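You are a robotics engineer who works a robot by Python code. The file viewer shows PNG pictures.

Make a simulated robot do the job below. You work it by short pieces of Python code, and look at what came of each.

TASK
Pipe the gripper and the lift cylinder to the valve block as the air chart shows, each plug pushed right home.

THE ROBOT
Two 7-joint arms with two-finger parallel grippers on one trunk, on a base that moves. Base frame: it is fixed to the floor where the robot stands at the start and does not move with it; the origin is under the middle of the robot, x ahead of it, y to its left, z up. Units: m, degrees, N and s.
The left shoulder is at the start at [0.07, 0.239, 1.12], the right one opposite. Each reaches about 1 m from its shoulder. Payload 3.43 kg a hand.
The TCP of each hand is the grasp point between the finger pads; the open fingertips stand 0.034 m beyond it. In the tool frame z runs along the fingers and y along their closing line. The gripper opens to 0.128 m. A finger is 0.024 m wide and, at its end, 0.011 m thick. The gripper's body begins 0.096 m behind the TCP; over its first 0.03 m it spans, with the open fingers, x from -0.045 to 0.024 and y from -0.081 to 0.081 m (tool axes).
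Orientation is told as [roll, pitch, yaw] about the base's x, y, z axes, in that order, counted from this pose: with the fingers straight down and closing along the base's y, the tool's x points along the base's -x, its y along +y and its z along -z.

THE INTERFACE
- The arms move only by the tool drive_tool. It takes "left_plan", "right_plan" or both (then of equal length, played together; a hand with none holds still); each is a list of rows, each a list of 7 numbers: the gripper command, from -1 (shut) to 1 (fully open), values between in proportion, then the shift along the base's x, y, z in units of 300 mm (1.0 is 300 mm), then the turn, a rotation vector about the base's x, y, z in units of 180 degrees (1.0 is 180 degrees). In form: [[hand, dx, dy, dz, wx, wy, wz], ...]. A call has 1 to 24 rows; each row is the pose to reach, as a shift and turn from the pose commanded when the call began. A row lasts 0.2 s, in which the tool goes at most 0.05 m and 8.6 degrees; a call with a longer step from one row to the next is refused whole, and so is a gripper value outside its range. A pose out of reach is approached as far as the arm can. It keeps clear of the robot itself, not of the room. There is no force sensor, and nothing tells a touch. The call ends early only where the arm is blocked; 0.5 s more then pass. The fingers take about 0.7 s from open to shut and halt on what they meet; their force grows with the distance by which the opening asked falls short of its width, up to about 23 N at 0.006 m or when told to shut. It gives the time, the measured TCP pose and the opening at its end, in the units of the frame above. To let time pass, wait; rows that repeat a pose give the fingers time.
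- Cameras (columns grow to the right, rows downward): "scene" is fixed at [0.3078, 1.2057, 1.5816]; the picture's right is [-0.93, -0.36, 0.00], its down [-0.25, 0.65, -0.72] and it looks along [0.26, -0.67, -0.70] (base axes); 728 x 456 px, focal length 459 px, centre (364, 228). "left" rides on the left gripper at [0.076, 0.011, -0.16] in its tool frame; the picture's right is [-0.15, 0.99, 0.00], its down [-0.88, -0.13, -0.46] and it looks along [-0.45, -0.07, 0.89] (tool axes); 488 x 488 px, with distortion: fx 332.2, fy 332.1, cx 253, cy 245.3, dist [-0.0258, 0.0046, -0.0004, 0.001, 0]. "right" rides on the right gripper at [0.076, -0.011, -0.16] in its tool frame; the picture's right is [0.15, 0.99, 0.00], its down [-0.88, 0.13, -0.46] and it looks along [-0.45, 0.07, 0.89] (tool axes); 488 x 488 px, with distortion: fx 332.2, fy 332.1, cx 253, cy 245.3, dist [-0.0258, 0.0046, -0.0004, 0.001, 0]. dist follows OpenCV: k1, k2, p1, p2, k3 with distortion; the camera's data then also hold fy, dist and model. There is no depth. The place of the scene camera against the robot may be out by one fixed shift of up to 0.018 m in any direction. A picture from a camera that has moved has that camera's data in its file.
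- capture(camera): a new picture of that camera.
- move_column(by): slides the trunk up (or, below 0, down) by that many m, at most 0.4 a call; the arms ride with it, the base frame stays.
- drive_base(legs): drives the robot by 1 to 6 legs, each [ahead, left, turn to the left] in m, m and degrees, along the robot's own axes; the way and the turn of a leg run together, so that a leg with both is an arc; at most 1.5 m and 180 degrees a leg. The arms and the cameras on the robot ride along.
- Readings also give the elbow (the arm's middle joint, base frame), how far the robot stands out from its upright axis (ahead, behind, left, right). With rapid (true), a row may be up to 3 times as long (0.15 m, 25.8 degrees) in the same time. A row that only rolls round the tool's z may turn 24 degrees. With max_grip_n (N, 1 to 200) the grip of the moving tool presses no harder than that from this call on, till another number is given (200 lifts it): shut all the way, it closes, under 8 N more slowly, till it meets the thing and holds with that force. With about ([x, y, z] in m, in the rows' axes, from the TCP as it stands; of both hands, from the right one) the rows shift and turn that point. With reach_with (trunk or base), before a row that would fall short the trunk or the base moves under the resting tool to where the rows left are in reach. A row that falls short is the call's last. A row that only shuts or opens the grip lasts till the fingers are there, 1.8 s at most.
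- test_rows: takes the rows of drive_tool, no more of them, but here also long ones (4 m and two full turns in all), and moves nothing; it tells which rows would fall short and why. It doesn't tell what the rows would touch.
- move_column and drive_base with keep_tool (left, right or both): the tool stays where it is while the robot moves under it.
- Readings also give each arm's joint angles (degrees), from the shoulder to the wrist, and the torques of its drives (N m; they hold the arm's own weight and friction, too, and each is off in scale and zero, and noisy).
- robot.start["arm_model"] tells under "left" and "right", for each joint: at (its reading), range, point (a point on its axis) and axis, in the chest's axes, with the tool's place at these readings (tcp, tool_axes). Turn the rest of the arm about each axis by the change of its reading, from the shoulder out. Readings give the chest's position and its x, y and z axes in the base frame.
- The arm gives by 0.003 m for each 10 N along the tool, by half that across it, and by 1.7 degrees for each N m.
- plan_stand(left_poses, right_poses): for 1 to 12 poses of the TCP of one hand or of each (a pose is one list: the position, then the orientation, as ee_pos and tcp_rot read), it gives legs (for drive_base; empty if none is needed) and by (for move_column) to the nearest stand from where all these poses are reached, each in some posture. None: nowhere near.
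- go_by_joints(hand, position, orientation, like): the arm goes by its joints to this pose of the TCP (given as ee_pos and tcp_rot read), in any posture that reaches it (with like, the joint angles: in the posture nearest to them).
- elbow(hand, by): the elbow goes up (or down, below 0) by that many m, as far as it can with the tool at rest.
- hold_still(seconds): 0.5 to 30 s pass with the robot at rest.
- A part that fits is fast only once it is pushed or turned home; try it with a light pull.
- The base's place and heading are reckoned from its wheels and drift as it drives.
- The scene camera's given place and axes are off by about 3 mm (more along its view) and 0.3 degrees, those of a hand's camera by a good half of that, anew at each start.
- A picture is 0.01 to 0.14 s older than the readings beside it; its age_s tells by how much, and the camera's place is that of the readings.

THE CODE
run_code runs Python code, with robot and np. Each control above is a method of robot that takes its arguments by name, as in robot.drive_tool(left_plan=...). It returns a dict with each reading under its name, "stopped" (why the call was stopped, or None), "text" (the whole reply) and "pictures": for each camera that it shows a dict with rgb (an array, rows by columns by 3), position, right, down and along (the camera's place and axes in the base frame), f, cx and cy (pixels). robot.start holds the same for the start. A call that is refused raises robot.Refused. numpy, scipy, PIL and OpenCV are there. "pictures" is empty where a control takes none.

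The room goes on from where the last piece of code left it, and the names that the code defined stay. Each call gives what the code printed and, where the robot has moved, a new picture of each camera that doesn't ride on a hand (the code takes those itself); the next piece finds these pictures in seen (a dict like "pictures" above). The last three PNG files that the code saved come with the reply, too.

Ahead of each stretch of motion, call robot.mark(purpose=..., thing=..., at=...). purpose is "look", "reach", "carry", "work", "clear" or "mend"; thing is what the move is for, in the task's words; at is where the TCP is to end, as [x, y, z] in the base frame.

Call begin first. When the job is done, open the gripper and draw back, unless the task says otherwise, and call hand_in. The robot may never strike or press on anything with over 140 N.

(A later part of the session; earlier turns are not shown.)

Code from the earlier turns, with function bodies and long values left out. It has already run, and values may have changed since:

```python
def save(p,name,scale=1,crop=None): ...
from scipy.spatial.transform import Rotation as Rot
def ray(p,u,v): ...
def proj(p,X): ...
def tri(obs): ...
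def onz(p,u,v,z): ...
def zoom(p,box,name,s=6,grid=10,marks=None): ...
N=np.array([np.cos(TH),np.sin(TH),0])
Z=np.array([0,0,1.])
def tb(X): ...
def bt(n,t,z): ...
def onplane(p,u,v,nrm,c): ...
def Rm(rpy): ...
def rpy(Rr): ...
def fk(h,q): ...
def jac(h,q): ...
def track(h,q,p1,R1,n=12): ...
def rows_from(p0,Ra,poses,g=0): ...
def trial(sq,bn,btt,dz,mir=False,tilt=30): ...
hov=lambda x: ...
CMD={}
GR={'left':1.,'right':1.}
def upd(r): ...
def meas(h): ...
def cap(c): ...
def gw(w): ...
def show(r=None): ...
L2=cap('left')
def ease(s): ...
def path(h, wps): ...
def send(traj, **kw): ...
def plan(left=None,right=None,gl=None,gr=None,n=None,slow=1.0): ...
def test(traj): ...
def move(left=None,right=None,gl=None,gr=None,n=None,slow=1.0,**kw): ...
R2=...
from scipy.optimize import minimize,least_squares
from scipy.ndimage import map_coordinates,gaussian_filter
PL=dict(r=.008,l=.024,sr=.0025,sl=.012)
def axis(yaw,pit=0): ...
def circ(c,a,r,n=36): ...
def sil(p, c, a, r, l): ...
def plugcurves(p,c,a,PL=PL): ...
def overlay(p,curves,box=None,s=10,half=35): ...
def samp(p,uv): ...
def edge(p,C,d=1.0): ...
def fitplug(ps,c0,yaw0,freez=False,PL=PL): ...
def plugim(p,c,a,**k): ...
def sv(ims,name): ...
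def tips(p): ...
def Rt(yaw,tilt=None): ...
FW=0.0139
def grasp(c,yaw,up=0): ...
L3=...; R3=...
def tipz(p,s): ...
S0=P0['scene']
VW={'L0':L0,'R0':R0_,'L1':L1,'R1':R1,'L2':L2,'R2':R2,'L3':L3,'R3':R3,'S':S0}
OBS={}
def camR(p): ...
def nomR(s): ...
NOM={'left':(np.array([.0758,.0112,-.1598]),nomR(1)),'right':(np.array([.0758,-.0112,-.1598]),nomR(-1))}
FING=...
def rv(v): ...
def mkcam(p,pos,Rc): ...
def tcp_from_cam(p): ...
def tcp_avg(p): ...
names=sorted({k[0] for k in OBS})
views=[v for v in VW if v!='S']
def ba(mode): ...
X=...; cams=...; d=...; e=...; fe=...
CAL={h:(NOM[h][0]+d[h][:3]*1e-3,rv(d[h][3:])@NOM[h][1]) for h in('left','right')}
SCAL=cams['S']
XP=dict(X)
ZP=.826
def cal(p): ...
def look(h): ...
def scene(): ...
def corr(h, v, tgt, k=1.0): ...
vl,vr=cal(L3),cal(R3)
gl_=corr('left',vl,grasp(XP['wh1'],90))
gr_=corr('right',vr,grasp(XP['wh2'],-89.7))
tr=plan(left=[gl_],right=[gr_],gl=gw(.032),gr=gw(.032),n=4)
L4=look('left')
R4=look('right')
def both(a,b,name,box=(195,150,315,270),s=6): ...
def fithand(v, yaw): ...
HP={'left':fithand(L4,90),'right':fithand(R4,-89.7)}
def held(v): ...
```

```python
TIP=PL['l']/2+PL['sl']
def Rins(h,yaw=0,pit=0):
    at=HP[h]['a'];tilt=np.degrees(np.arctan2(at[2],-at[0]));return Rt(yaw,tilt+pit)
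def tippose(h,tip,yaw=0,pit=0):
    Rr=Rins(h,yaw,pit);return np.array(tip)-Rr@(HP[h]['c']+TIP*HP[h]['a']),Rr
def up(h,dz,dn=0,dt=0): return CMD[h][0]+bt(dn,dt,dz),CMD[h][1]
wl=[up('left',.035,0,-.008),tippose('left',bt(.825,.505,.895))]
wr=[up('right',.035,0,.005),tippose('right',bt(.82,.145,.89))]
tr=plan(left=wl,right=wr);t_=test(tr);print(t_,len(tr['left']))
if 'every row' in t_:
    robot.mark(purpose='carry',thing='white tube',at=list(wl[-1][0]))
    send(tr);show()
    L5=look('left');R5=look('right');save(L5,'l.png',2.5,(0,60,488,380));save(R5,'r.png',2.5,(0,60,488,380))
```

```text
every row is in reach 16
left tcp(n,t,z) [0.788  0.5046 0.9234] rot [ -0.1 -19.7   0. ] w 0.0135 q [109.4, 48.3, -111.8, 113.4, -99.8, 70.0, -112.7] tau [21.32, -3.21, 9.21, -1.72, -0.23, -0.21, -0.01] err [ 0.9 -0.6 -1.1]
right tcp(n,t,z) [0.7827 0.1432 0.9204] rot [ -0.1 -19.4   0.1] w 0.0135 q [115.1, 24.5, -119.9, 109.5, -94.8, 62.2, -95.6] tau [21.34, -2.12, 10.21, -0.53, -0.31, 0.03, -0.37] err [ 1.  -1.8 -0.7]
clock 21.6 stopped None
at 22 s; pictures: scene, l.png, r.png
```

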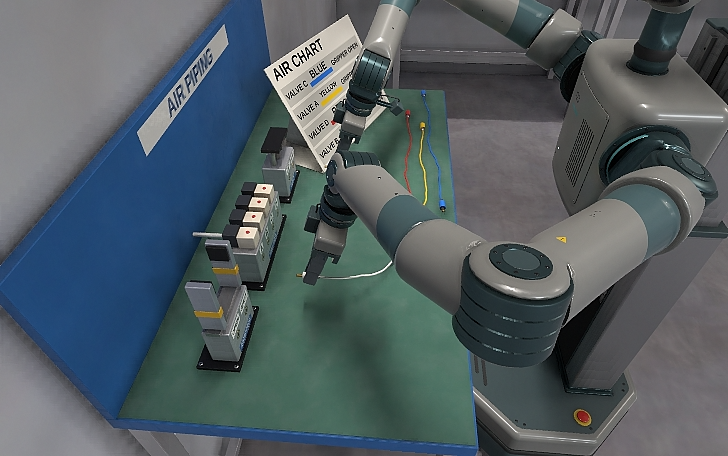

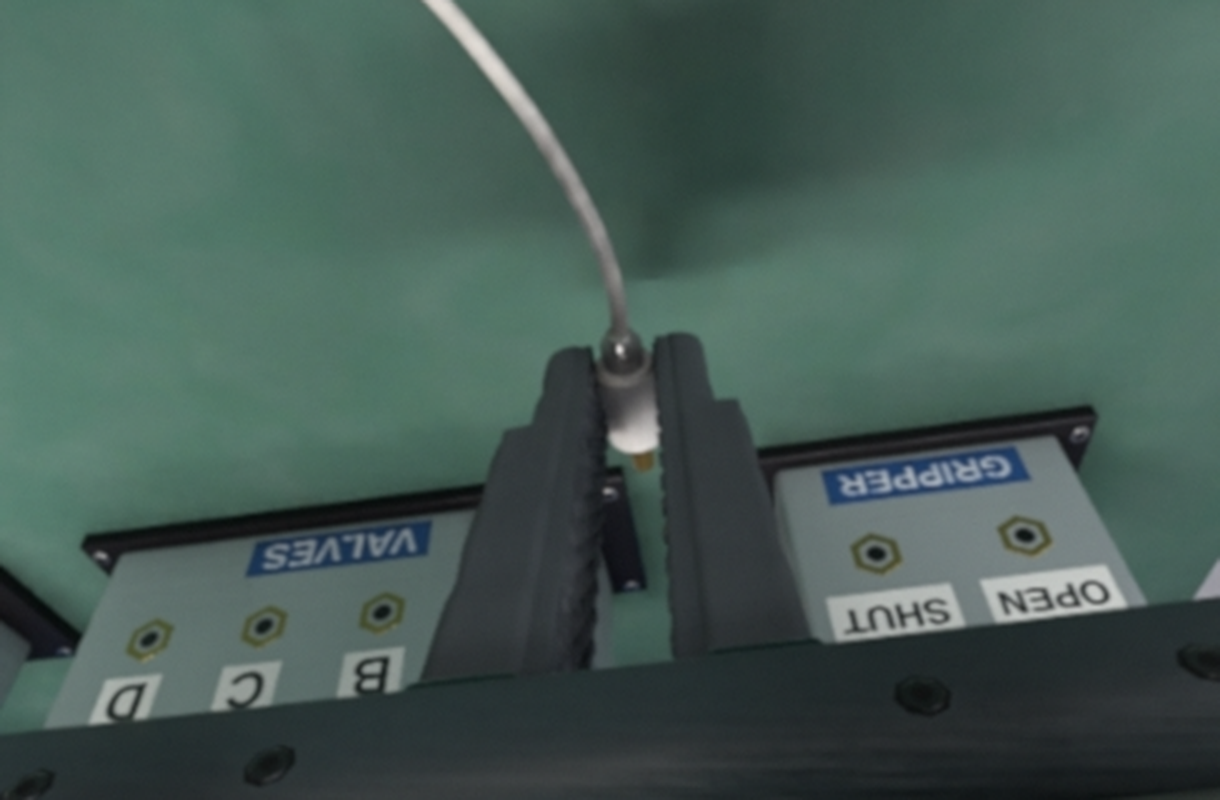

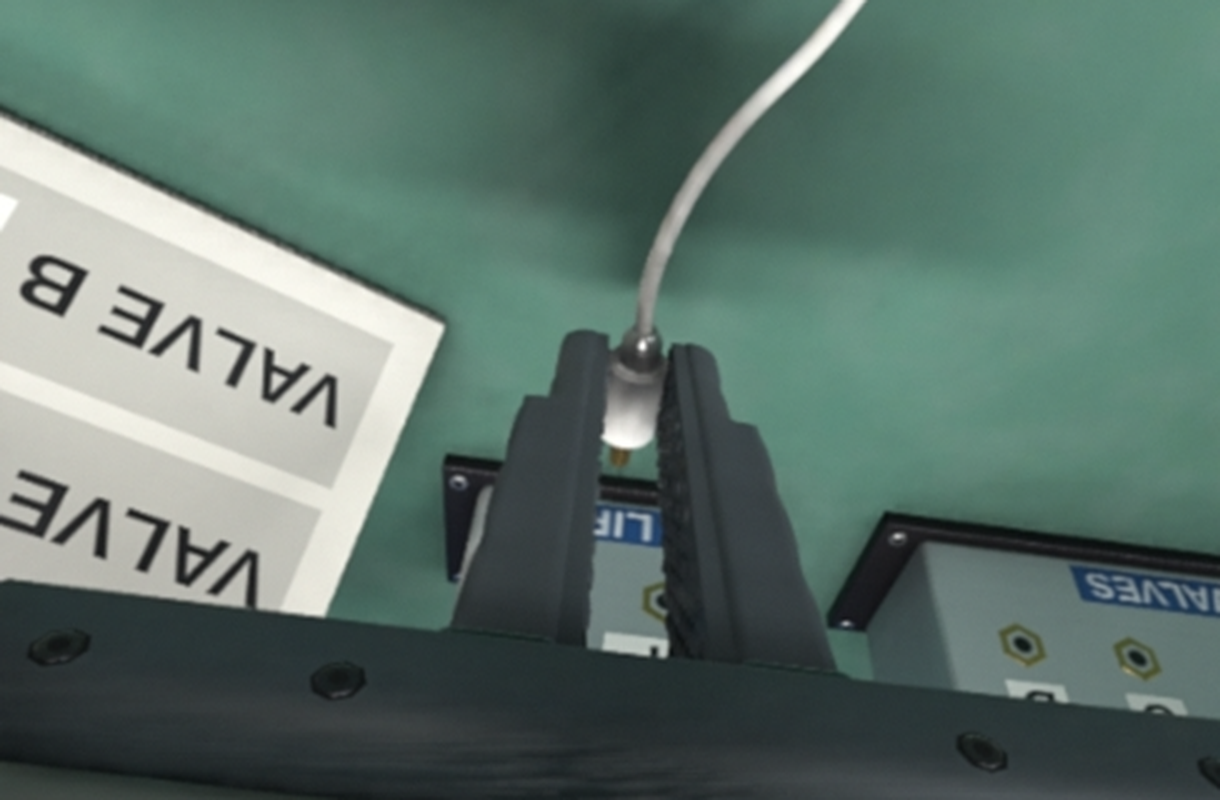

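```python
def hole(p,u,v,rad=3.6):
    g=p['rgb'].astype(float).mean(2)
    for it in range(6):
        ys,xs=np.mgrid[-rad:rad:25j,-rad:rad:25j];m=xs**2+ys**2<=rad**2
        val=map_coordinates(g,[v+ys[m],u+xs[m]],order=1);w=np.clip((np.percentile(val,80)+val.min())/2+8-val,0,None)
        u+=(w*xs[m]).sum()/w.sum();v+=(w*ys[m]).sum()/w.sum()
    return np.array([u,v])
f=lambda x,y:((x+.5)/2.5-.5,(y+.5)/2.5-.5+60)
HO={('D','L5'):hole(L5,*f(150,638)),('C','L5'):hole(L5,*f(264,625)),('B','L5'):hole(L5,*f(382,611)),('SHUT','L5'):hole(L5,*f(876,553)),('OPEN','L5'):hole(L5,*f(1025,535)),('D','R5'):hole(R5,*f(1022,644)),('C','R5'):hole(R5,*f(1137,657)),('DOWN','R2'):hole(R2,478.5,224,4.5)}
print(HO)
for k in 'DC':
    X_,e=tri([(L5,*HO[k,'L5']),(R5,*HO[k,'R5'])]);print(k,tb(X_),e)
nf=X_@N
for (k,v),uv in HO.items(): print(k,v,tb(onplane({'L5':L5,'R5':R5,'R2':cal(R2)}[v],*uv,N,nf)))
for nm,a,b in [('bolt',f(102,556),f(897,538))]:
    X_,e=tri([(L5,*a),(R5,*b)]);print(nm,tb(X_),e)
for p,uv in ((L5,f(1080,433)),(L5,f(611,490)),(L5,f(102,556)),(R5,f(897,538)),(R5,f(458,483))): print(tb(onz(p,*uv,X_[2])))
zoom(L5,(330,250,430,300),'a.png',14,marks=[HO['SHUT','L5'],HO['OPEN','L5']])
sv([plugim(L5,*held(L5)),plugim(R5,*held(R5))],'b.png')
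```

```text
{('D', 'L5'): array([ 59.2455, 315.295 ]), ('C', 'L5'): array([105.083 , 310.0721]), ('B', 'L5'): array([152.3701, 304.5158]), ('SHUT', 'L5'): array([350.0231, 281.0421]), ('OPEN', 'L5'): array([409.4922, 273.7152]), ('D', 'R5'): array([408.6163, 317.3944]), ('C', 'R5'): array([454.5312, 322.8173]), ('DOWN', 'R2'): array([478.0896, 223.2934])}
D [0.9077 0.3062 0.8742] [0.0002546829959714358, 0.0002546829959712593]
C [0.9076 0.3521 0.8744] [0.0003433680336716184, 0.00034336803367167464]
D L5 [0.9076 0.3064 0.8746]
C L5 [0.9076 0.3523 0.8748]
B L5 [0.9076 0.3981 0.8749]
SHUT L5 [0.9076 0.5778 0.8755]
OPEN L5 [0.9076 0.6293 0.8756]
D R5 [0.9076 0.3062 0.874 ]
C R5 [0.9076 0.3523 0.874 ]
DOWN R2 [0.9076 0.1198 0.8735]
bolt [0.91   0.2663 0.8275] [0.00015282625117339573, 0.00015282625117352464]
[0.9126 0.6693 0.8275]
[0.9102 0.4846 0.8275]
[0.9102 0.2661 0.8275]
[0.9098 0.2662 0.8275]
[0.911  0.0859 0.8275]
at 22 s; pictures: a.png, b.png
```

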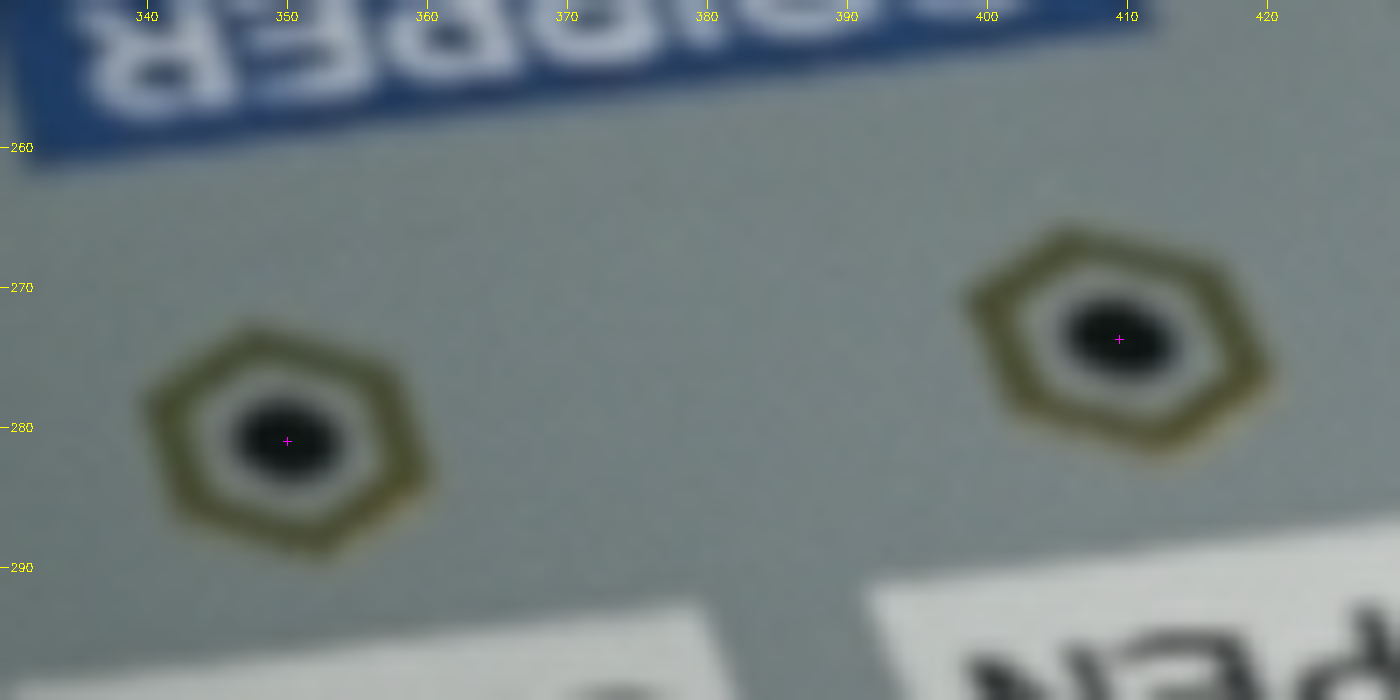

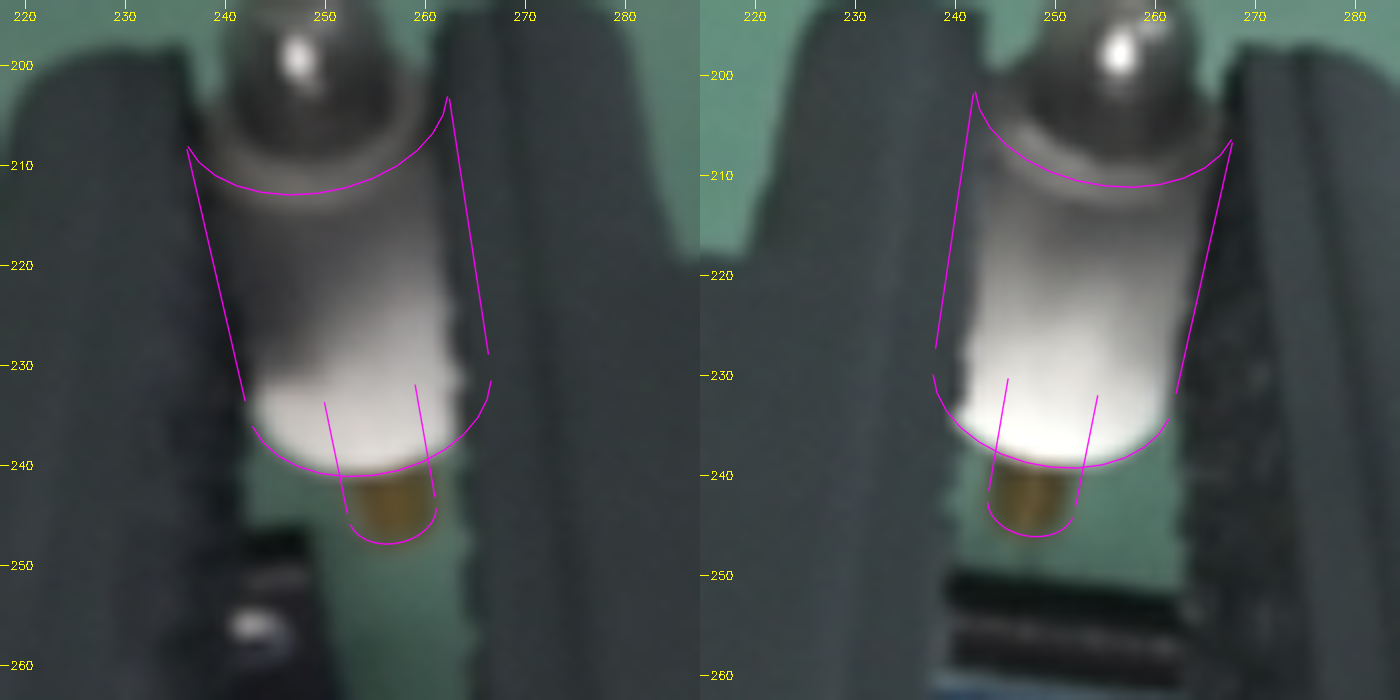

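```python
PORT={'OPEN':bt(.9085,.6296,.8745),'SHUT':bt(.9085,.578,.8745),'A':bt(.9078,.444,.8745),'B':bt(.9078,.398,.8745),'C':bt(.9076,.3521,.8744),'D':bt(.9076,.3062,.8743),'DOWN':bt(.9074,.1198,.874),'UP':bt(.9074,.166,.874)}
BIAS={'left':bt(.0004,-.0007,-.0008),'right':bt(.0007,-.0014,-.0007)}
print(tb(L5['tcp']-CMD['left'][0]),tb(R5['tcp']-CMD['right'][0]))
def at(h,port,gap,dt=0,dz=0): return tippose(h,PORT[port]+bt(-gap,dt,dz)-BIAS[h])
wl=[at('left','B',.032,.004,.001),at('left','B',.008)];wr=[at('right','DOWN',.04,.002,.002),at('right','DOWN',.008)]
tr=plan(left=wl,right=wr,n=7);t_=test(tr);print(t_)
if 'every row' in t_:
    robot.mark(purpose='carry',thing='white tube plugs to valve B and lift DOWN',at=list(wl[-1][0]))
    send(tr);show()
    L6=look('left');R6=look('right')
def portim(v,port,s=10):
    c,a=held(v);b,st_=plugcurves(v,c,a)
    return overlay(v,b[2:]+st_[:3]+[circ(PORT[port],N,.0035)],(218,205,288,285),s)
sv([portim(L6,'B'),portim(R6,'DOWN')],'a.png')
save(L6,'l.png',2.5,(0,60,488,380));save(R6,'r.png',2.5,(0,60,488,380))
```

```text
[ 0.0008 -0.0003 -0.0006] [ 0.0011 -0.0016 -0.0006]
every row is in reach
left tcp(n,t,z) [0.8606 0.3992 0.9067] rot [ -0.1 -19.7   0. ] w 0.0135 q [104.8, 30.9, -110.7, 97.2, -98.0, 67.7, -110.8] tau [25.92, -2.15, 9.14, -2.28, -0.34, -0.27, -0.07] err [-0.9  0.3  1.9]
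right tcp(n,t,z) [0.8615 0.118  0.9045] rot [ -0.1 -19.4  -0.2] w 0.0135 q [110.7, 23.8, -120.6, 94.7, -91.6, 59.8, -109.4] tau [24.29, -1.57, 10.36, 0.06, -0.44, -0.2, -0.21] err [ 1.1 -3.2 -1.3]
clock 23.6 stopped None
at 24 s; pictures: scene, a.png, l.png, r.png
```

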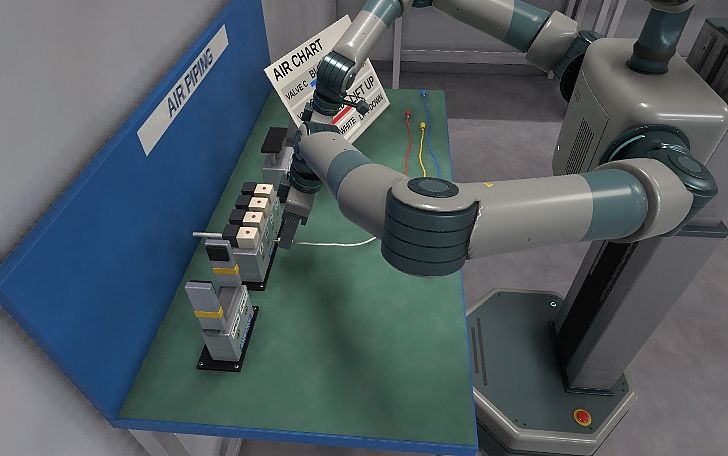

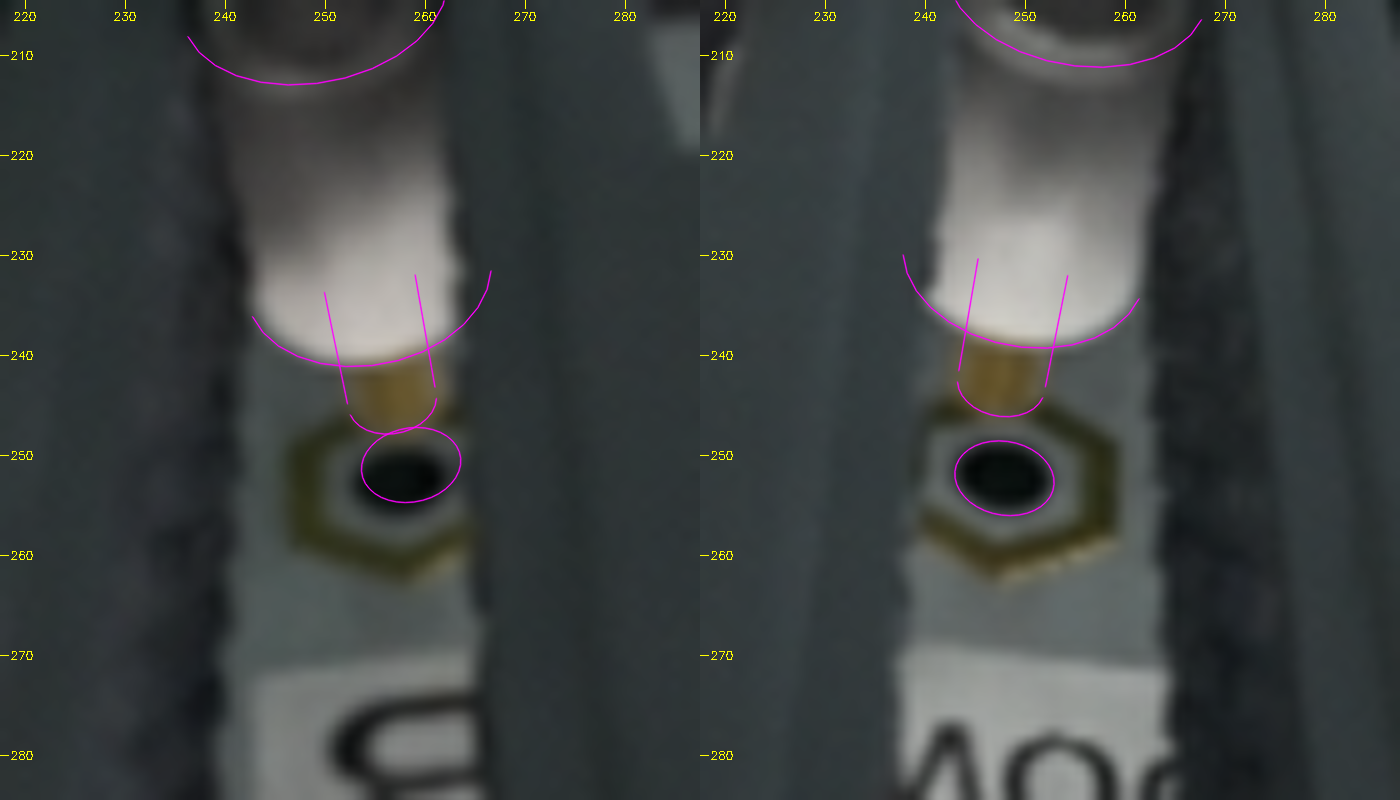

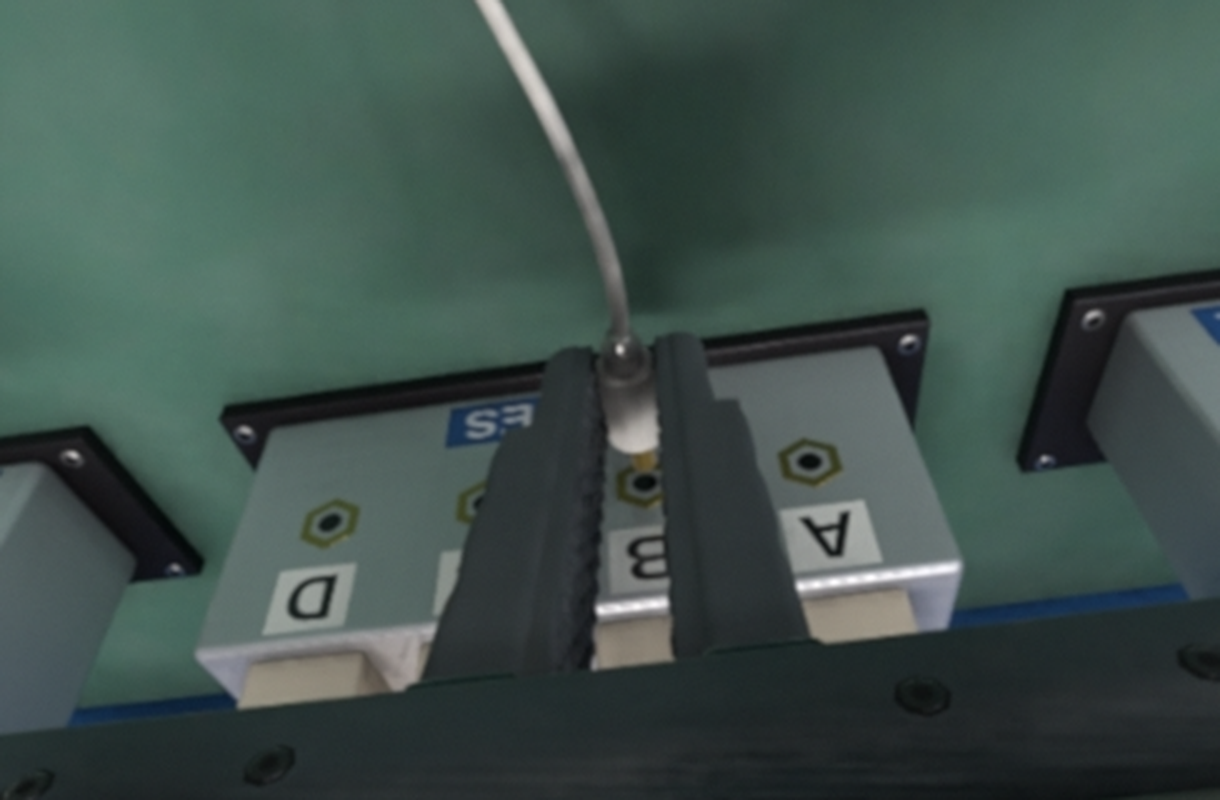

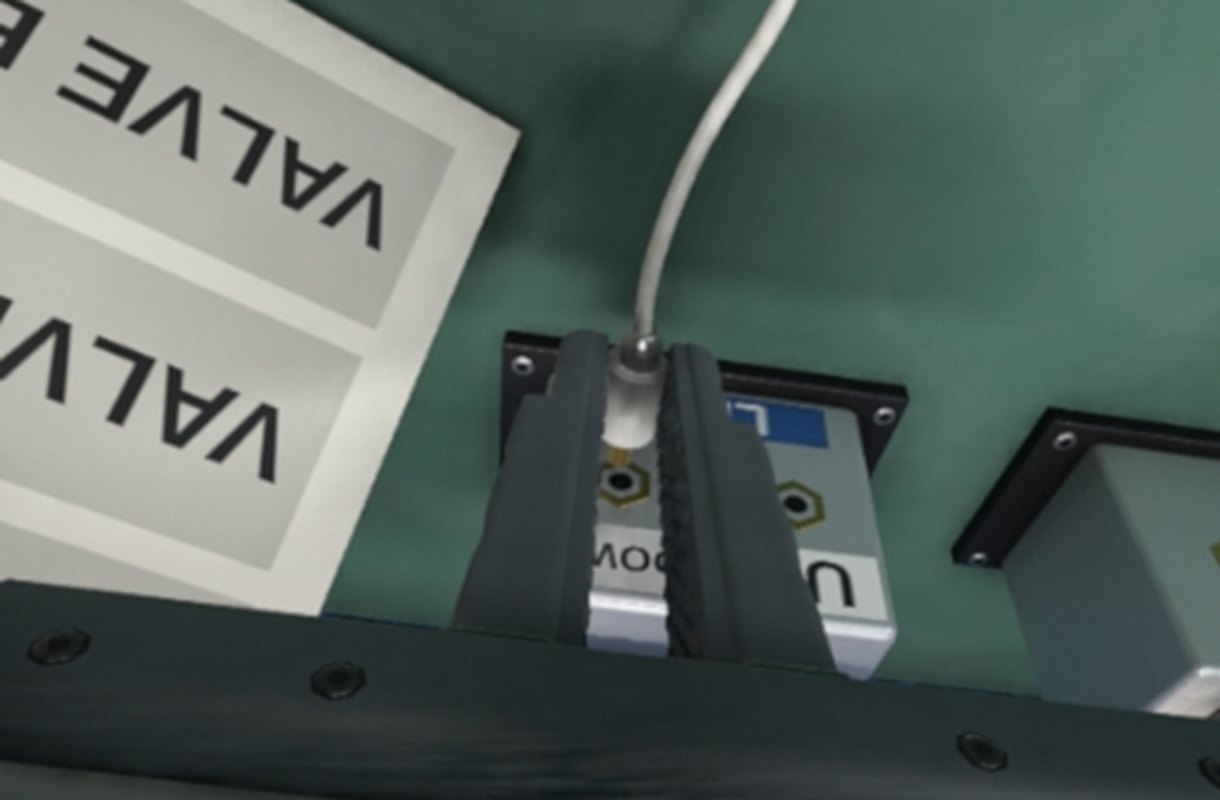

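```python
def blob(p,u,v,rad=4.5):
    # centre of a bolt washer: bright on the black plate
    g=p['rgb'].astype(float).mean(2)
    for it in range(6):
        ys,xs=np.mgrid[-rad:rad:29j,-rad:rad:29j];m=xs**2+ys**2<=rad**2
        val=map_coordinates(g,[v+ys[m],u+xs[m]],order=1);w=np.clip(val-np.percentile(val,15)-8,0,35)
        u+=(w*xs[m]).sum()/w.sum();v+=(w*ys[m]).sum()/w.sum()
    return np.array([u,v])
HO.update({('D','L6'):hole(L6,*f(330,523),4.5),('B','L6'):hole(L6,*f(645,483),5.3),('A','L6'):hole(L6,*f(811,462),5.3),('DOWN','R6'):hole(R6,*f(621,481),5.3),('UP','R6'):hole(R6,*f(795,504),5.3)})
VC={'L5':L5,'R5':R5,'L6':L6,'R6':R6,'R2':cal(R2)}
for k,uv in {('bvR','L5'):f(102,556),('bvR','R5'):f(897,538),('bvR','L6'):f(244,433),('bvR','R6'):f(1065,440),('bvL','L5'):f(611,490),('bvL','L6'):f(909,343),('blL','L6'):f(71,457),('blL','R6'):f(884,414),('blR','R5'):f(458,483),('blR','R6'):f(522,365),('bgR','L6'):f(1093,319),('bgL','L5'):f(1080,433)}.items():
    HO[k]=blob(VC[k[1]],*uv)
HO['blR','R2']=blob(VC['R2'],442,206.5)
print({k:np.round(v,2).tolist() for k,v in HO.items()})
def portba():
    vs=sorted({k[1] for k in HO});bolts=sorted({k[0] for k in HO if k[0][0]=='b'})
    b0={b:np.mean([tb(onz(VC[v],*uv,.8275)) for (n_,v),uv in HO.items() if n_==b],0) for b in bolts}
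    lay=[('g',9),('left',6),('right',6),('blk',3)]+[(v,6) for v in vs]+[(b,2) for b in bolts]
    def un(x):
        d={};i=0
        for k,n in lay: d[k]=x[i:i+n];i+=n
        return d
    def res(x,ret=False):
        d=un(x);g=d['g']*1e-3;r=[]
        ts={k:.3062+g[3]+i*(.046+g[4]) for i,k in enumerate('DCBA')}
        ts.update(DOWN=.1198+g[5],UP=.166+g[6],SHUT=.578+g[7],OPEN=.6296+g[8])
        X={k:bt(.9076+g[0]+g[1]*(t-.35)+(d['blk'][0]*1e-3 if t<.2 else d['blk'][1]*1e-3 if t>.5 else 0),t,.8744+g[2]) for k,t in ts.items()}
        for b in bolts: X[b]=bt(b0[b][0]+d[b][0]*1e-3,b0[b][1]+d[b][1]*1e-3,.8275+d['blk'][2]*1e-3)
        cams={}
        for v in vs:
            p=VC[v];h=p['hand'];t=p['tcp']+d[v][:3]*1e-3;Rr=rv(d[v][3:])@p['R']
            cams[v]=mkcam(p,t+Rr@(CAL[h][0]+d[h][:3]*1e-3),Rr@rv(d[h][3:])@CAL[h][1]);cams[v]['tcp']=t;cams[v]['R']=Rr
            r+=list(d[v][:3]/.6)+list(d[v][3:]/.07)
        for h in('left','right'): r+=list(d[h][:3]/.3)+list(d[h][3:]/.05)
        r+=list(d['g']/8)+list(d['blk']/[.7,.7,5])
        e={k:proj(cams[k[1]],X[k[0]])-uv for k,uv in HO.items()}
        for k,v in e.items(): r+=list(v/(.5 if k[0][0]=='b' else .2))
        return (d,X,e,cams) if ret else np.array(r)
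    s=least_squares(res,np.zeros(sum(n for k,n in lay)));d,X,e,cams=res(s.x,True)
    print('cost',round(s.cost,1),'g',np.round(d['g'],2),'blk',np.round(d['blk'],2),np.round(d['left'],2),np.round(d['right'],2),'max res',max((round(float(np.abs(v).max()),2),k) for k,v in e.items()))
    return d,X,cams
d_,XB,CB=portba()
for v in CB: print(v,np.round(tb(d_[v][:3]),2),np.round(d_[v][3:],2))
for k in PORT: print(k,tb(XB[k]))
def offs(v,port,uv,X):
    # port (on its seen ray, at its estimated range) minus stem tip, in bench axes, mm
    o,dd=ray(v,*uv);Pp=o+dd*((X-o)@dd);c,a=held(v);return tb(Pp-(c+a*TIP))*1000
print(offs(L6,'B',HO['B','L6'],PORT['B']),offs(CB['L6'],'B',HO['B','L6'],XB['B']))
print(offs(R6,'DOWN',HO['DOWN','R6'],PORT['DOWN']),offs(CB['R6'],'DOWN',HO['DOWN','R6'],XB['DOWN']))
sc=scene();c,a=held(L6);b,s_=plugcurves(sc,c,a)
sv([zoom(sc,(255,225,305,265),None,14),overlay(sc,b+s_[:3]+[circ(PORT['B'],N,.0035)],(255,225,305,265),14)],'a.png')
```

```text
{('D', 'L5'): [59.25, 315.29], ('C', 'L5'): [105.08, 310.07], ('B', 'L5'): [152.37, 304.52], ('SHUT', 'L5'): [350.02, 281.04], ('OPEN', 'L5'): [409.49, 273.72], ('D', 'R5'): [408.62, 317.39], ('C', 'R5'): [454.53, 322.82], ('DOWN', 'R2'): [478.09, 223.29], ('D', 'L6'): [131.52, 268.65], ('B', 'L6'): [257.72, 252.64], ('A', 'L6'): [323.36, 244.23], ('DOWN', 'R6'): [247.8, 252.09], ('UP', 'R6'): [317.69, 261.23], ('bvR', 'L5'): [37.32, 284.26], ('bvR', 'R5'): [358.64, 274.48], ('bvR', 'L6'): [97.48, 232.14], ('bvR', 'R6'): [425.47, 234.7], ('bvL', 'L5'): [243.34, 256.17], ('bvL', 'L6'): [363.07, 195.64], ('blL', 'L6'): [28.54, 241.86], ('blL', 'R6'): [353.4, 224.98], ('blR', 'R5'): [183.13, 251.81], ('blR', 'R6'): [208.74, 204.68], ('bgR', 'L6'): [436.64, 185.81], ('bgL', 'L5'): [431.8, 232.41], ('blR', 'R2'): [440.72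, 207.41]}
cost 18.8 g [ 0.56  3.3  -0.26 -0.76  0.01 -0.05  3.78  0.09  0.49] blk [0.18 0.29 1.44] [ 0.21  0.03 -0.03  0.01  0.02  0.  ] [-0.15 -0.01  0.01  0.01 -0.01  0.02] max res (1.65, ('bvR', 'L5'))
L5 [-0.04 -0.19  0.11] [ 0.02  0.01 -0.  ]
L6 [-0.78  0.32 -0.28] [-0.04 -0.   -0.01]
R2 [0.19 0.09 0.22] [ 0.01 -0.01  0.  ]
R5 [ 0.41 -0.38 -0.08] [-0.01 -0.01 -0.03]
R6 [0.22 0.13 0.01] [ 0.01 -0.01 -0.01]
OPEN [0.9094 0.6301 0.8741]
SHUT [0.9092 0.5781 0.8741]
A [0.9085 0.4435 0.8741]
B [0.9083 0.3975 0.8741]
C [0.9082 0.3515 0.8741]
D [0.908  0.3054 0.8741]
DOWN [0.9076 0.1198 0.8741]
UP [0.9078 0.1698 0.8741]
[ 9.7116 -0.4651 -1.3306] [10.3336 -0.5359 -2.2342]
[8.317  1.2541 0.7984] [8.3597 1.1613 1.0175]
at 24 s; pictures: a.png
```

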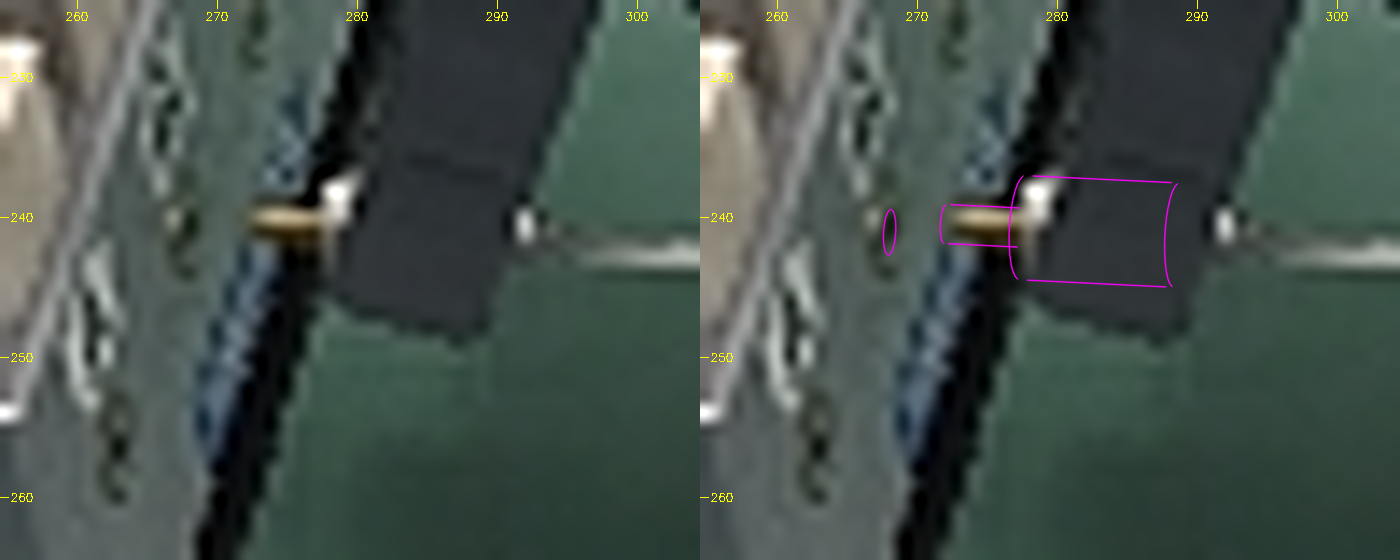

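```python
for k in PORT: PORT[k]=XB[k]
def rel(h,dn,dt,dz): return CMD[h][0]+bt(dn,dt,dz)*1e-3,CMD[h][1]
robot.mark(purpose='work',thing='white tube plugs into valve B and lift DOWN',at=list(rel('left',22,-.6,-2)[0]))
move(left=[rel('left',7,-.6,-2.0)],right=[rel('right',5.3,1.2,1.0)],n=2);show()
L7=look('left');R7=look('right')
def portim(v,port,s=14):
    c,a=held(v);b,st_=plugcurves(v,c,a)
    return overlay(v,b[2:]+st_[:3]+[circ(PORT[port],N,.0035),circ(PORT[port],N,.0093,6)[:,:]*1][:1],(228,220,278,270),s)
sv([portim(L7,'B'),portim(R7,'DOWN')],'a.png')
for v,k in((L7,'B'),(R7,'DOWN')):
    c,a=held(v);print(k,tb(PORT[k]-c-a*TIP)*1000,tb(a))
```

```text
left tcp(n,t,z) [0.8684 0.398  0.9023] rot [ -0.1 -19.7   0. ] w 0.0135 q [104.3, 30.5, -110.6, 95.5, -97.9, 67.3, -112.0] tau [26.31, -0.44, 9.1, -2.6, -0.23, -0.29, -0.05] err [-0.1 -0.3 -0.5]
right tcp(n,t,z) [0.869  0.1207 0.9053] rot [ -0.1 -19.4  -0.2] w 0.0135 q [110.4, 23.2, -120.3, 93.3, -91.1, 60.0, -110.3] tau [24.15, -2.6, 10.25, 0.14, -0.34, -0.19, -0.19] err [ 3.3 -1.7 -1.5]
clock 25.2 stopped None
B [ 2.399  -0.4905  1.1687] [ 1.     -0.0011 -0.0026]
DOWN [ 1.4693 -1.1053  0.2492] [ 1.     -0.0032 -0.0054]
at 25 s; pictures: scene, a.png
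```

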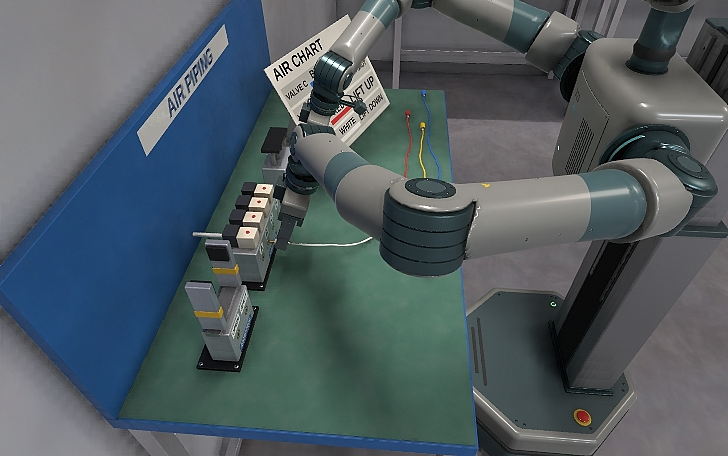

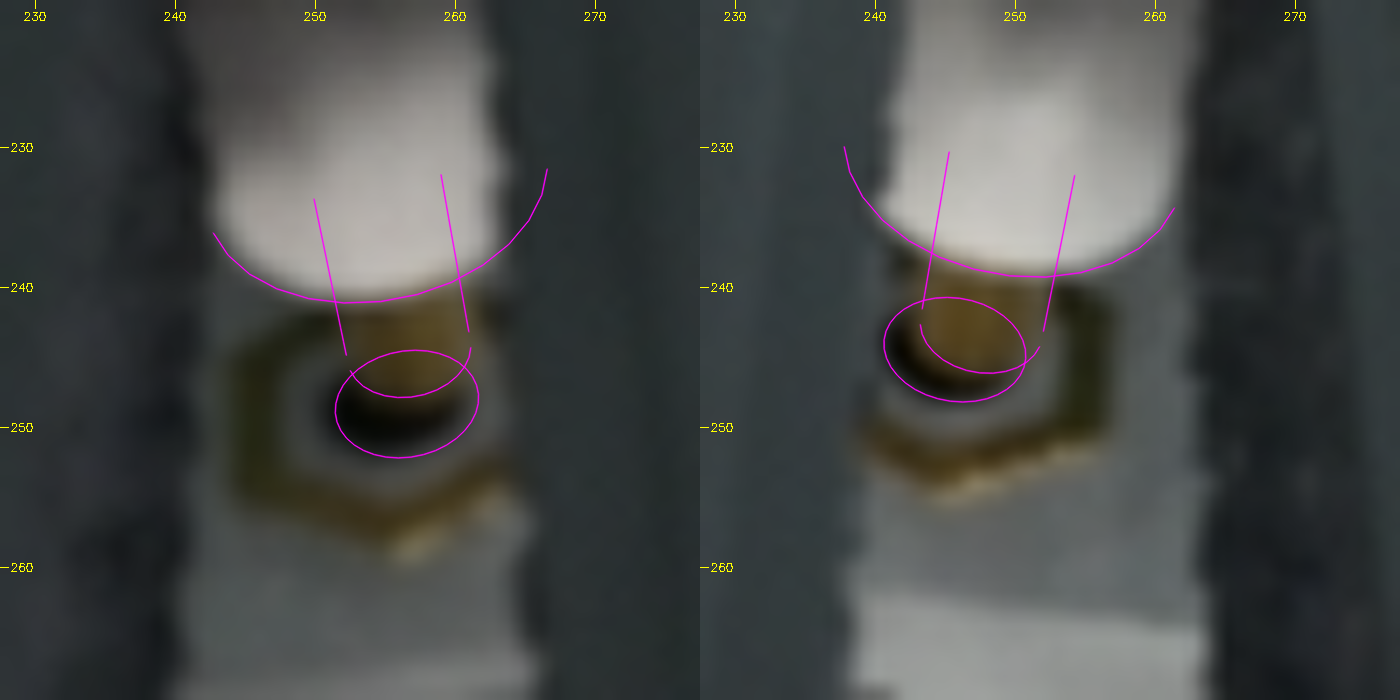

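```python
PLUGGED=set()
def visible(v,X,m=7):
    uv=proj(v,X)
    if not(8<uv[0]<480 and 8<uv[1]<480): return False
    o=v['R'].T@(v['position']-v['tcp']);x=v['R'].T@(X-v['tcp'])
    for s in np.linspace(0.1,1,150):
        q=o+(x-o)*s;mm=m*np.linalg.norm(q-o)/332
        if q[2]<-.096+mm and q[2]>-.14 and q[0]<.026+mm: return False
        th=.011 if q[2]>.012 else .018
        if -.1<q[2]<.034+mm and abs(q[0])<.012+mm and v['w']/2-mm<abs(q[1])<v['w']/2+th+mm: return False
    return True
def refine(v,skip=(),extra={},verbose=True):
    obs=dict(extra)
    for k,X in XB.items():
        if k in skip or k in PLUGGED or k in obs or not visible(v,X,5): continue
        uv=proj(v,X);dist=(X-v['position'])@v['along']
        q=blob(v,*uv,rad=.0034*332/dist) if k[0]=='b' else hole(v,*uv,rad=.0036*332/dist)
        if np.linalg.norm(q-uv)<3.5: obs[k]=q
    h=v['hand']
    def mk(x):
        t=v['tcp']+x[:3]*1e-3;Rr=rv(x[3:])@v['R'];c=mkcam(v,t+Rr@CAL[h][0],Rr@CAL[h][1]);c['tcp']=t;c['R']=Rr;return c
    def res(x):
        c=mk(x);return np.r_[x[:3]/.6,x[3:]/.07,np.array([(proj(c,XB[k])-uv)/(.5 if k[0]=='b' else .15) for k,uv in obs.items()]).ravel()]
    s=least_squares(res,np.zeros(6),loss='soft_l1',f_scale=2);c=mk(s.x)
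    if verbose: print(h,'refine',np.round(tb(s.x[:3]),2),np.round(s.x[3:],2),{k:np.round(proj(c,XB[k])-uv,1).tolist() for k,uv in obs.items()})
    return c
def gap(v,k): c,a=held(v);return tb(PORT[k]-c-a*TIP)*1000
for v,k in((L6,'B'),(L7,'B'),(R6,'DOWN'),(R7,'DOWN')):
    w=refine(v,skip=[k]);print(k,gap(w,k))
sv([portim(refine(L7,['B']),'B'),portim(refine(R7,['DOWN']),'DOWN')],'a.png')
l7b=look('left');r7b=look('right');print(l7b['position']-L7['position'],r7b['position']-R7['position'])
print(gap(refine(l7b,['B']),'B'),gap(refine(r7b,['DOWN']),'DOWN'))
```

```text
left refine [-0.98  0.35 -0.43] [-0.03 -0.   -0.01] {'D': [0.1, -0.1], 'A': [-0.0, -0.0], 'bgR': [-0.0, -0.0], 'blL': [-0.5, 0.5], 'bvL': [0.3, 0.1], 'bvR': [-1.2, 0.6]}
B [10.4957 -0.589  -2.1131]
left refine [-0.31  0.72  0.24] [-0.04 -0.01  0.01] {'D': [0.1, -0.1], 'A': [-0.0, -0.0], 'bgR': [0.1, -0.1], 'blL': [-0.5, 0.5], 'bvL': [0.3, 0.3], 'bvR': [-1.1, 0.7]}
B [ 2.7085 -1.1938  0.9266]
right refine [ 0.53 -0.01  0.27] [ 0.01 -0.01 -0.02] {'blL': [0.3, 0.1], 'bvR': [-0.4, 0.2]}
DOWN [8.0318 1.3135 0.7364]
right refine [-0.26  0.22  0.38] [0.01 0.   0.  ] {'blL': [0.5, 0.2], 'blR': [-0.4, -0.1], 'bvR': [0.1, 0.0]}
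DOWN [ 1.7305 -1.332  -0.1252]
left refine [-0.31  0.72  0.24] [-0.04 -0.01  0.01] {'D': [0.1, -0.1], 'A': [-0.0, -0.0], 'bgR': [0.1, -0.1], 'blL': [-0.5, 0.5], 'bvL': [0.3, 0.3], 'bvR': [-1.1, 0.7]}
right refine [-0.26  0.22  0.38] [0.01 0.   0.  ] {'blL': [0.5, 0.2], 'blR': [-0.4, -0.1], 'bvR': [0.1, 0.0]}
[0. 0. 0.] [0. 0. 0.]
left refine [-0.31  0.71  0.24] [-0.04 -0.02  0.01] {'D': [0.1, -0.1], 'A': [-0.0, -0.0], 'bgR': [0.1, -0.1], 'blL': [-0.5, 0.5], 'bvL': [0.3, 0.3], 'bvR': [-1.1, 0.7]}
right refine [-0.25  0.2   0.33] [0.01 0.   0.  ] {'blL': [0.5, 0.2], 'blR': [-0.4, -0.2], 'bvR': [0.0, 0.1]}
[ 2.7127 -1.1864  0.9236] [ 1.7187 -1.3143 -0.0821]
at 25 s; pictures: a.png
```

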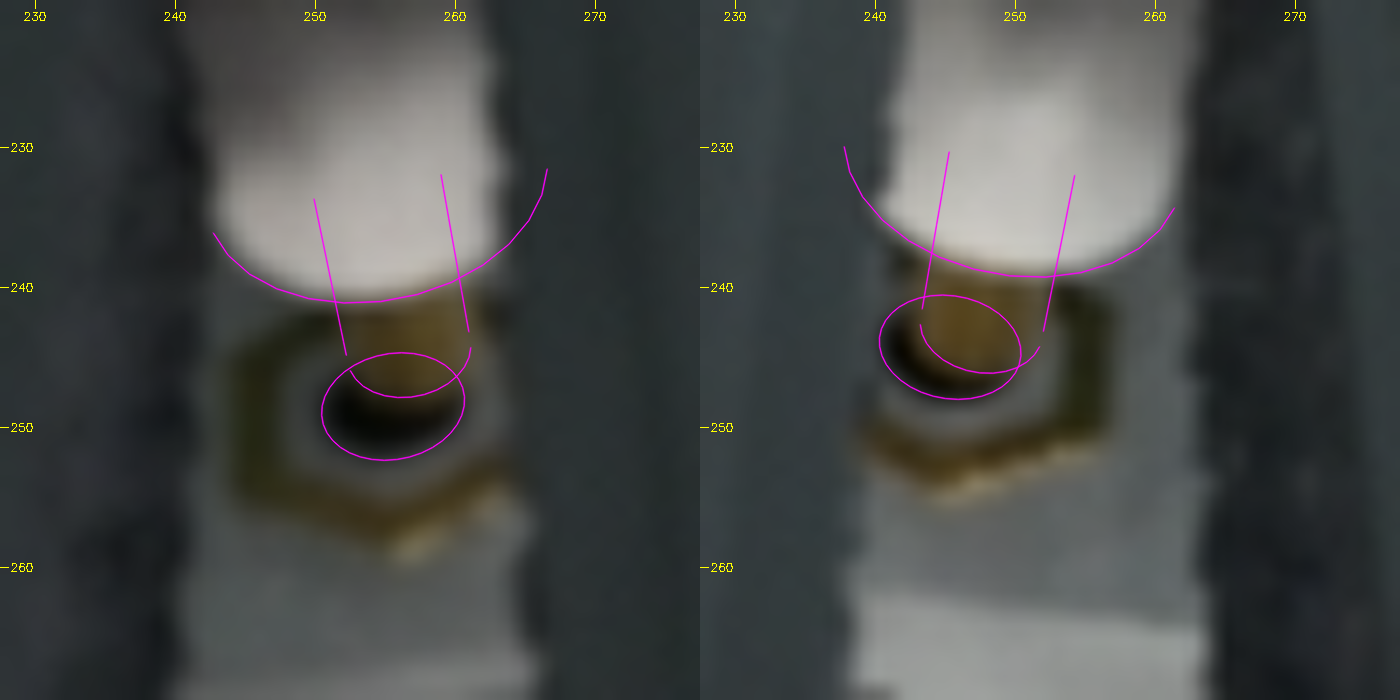

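```python
def rels(h,steps): return [(GR[h],*rel(h,*s)) for s in steps]
send({'left':rels('left',[(.5,-1.1,.7),(2,-1.1,.7),(4,-1.1,.7),(6,-1.1,.7)]),'right':rels('right',[(0,-1.0,0),(1.3,-1.0,0),(3.3,-1.0,0),(5.3,-1.0,0)])});show()
L8=refine(look('left'),['B']);R8=refine(look('right'),['DOWN'])
print(gap(L8,'B'),gap(R8,'DOWN'))
sv([portim(L8,'B'),portim(R8,'DOWN')],'a.png')
sc=scene();zoom(sc,(255,225,305,265),'b.png',14)
```

```text
left tcp(n,t,z) [0.8732 0.3973 0.9025] rot [  0.1 -19.7  -0.1] w 0.0135 q [104.0, 29.9, -110.4, 94.0, -97.4, 67.4, -113.0] tau [28.35, -1.14, 9.1, -2.65, -0.81, -0.35, -0.03] err [-1.3  0.1 -1. ]
right tcp(n,t,z) [0.871  0.1199 0.9054] rot [  0.  -19.2  -0.1] w 0.0135 q [110.0, 23.1, -120.1, 92.0, -90.5, 60.0, -111.5] tau [25.87, -1.99, 10.84, -1.13, -0.88, -0.26, -0.22] err [-0.  -1.5 -1.4]
clock 26.5 stopped None
left refine [-0.27  0.47  0.36] [-0.13 -0.03  0.03] {'D': [0.1, -0.0], 'A': [0.0, -0.0], 'bgR': [-0.3, -0.1], 'blL': [-0.7, 0.5], 'bvL': [0.3, -0.1], 'bvR': [-1.2, 0.8]}
right refine [ 0.69 -0.33  0.67] [ 0.01 -0.01 -0.02] {'blL': [0.5, 0.5], 'blR': [-0.4, -0.1], 'bvR': [-0.3, 0.1]}
[-2.8322  0.4029  0.5732] [-2.0624 -0.1095  0.3415]
at 27 s; pictures: scene, a.png, b.png
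```

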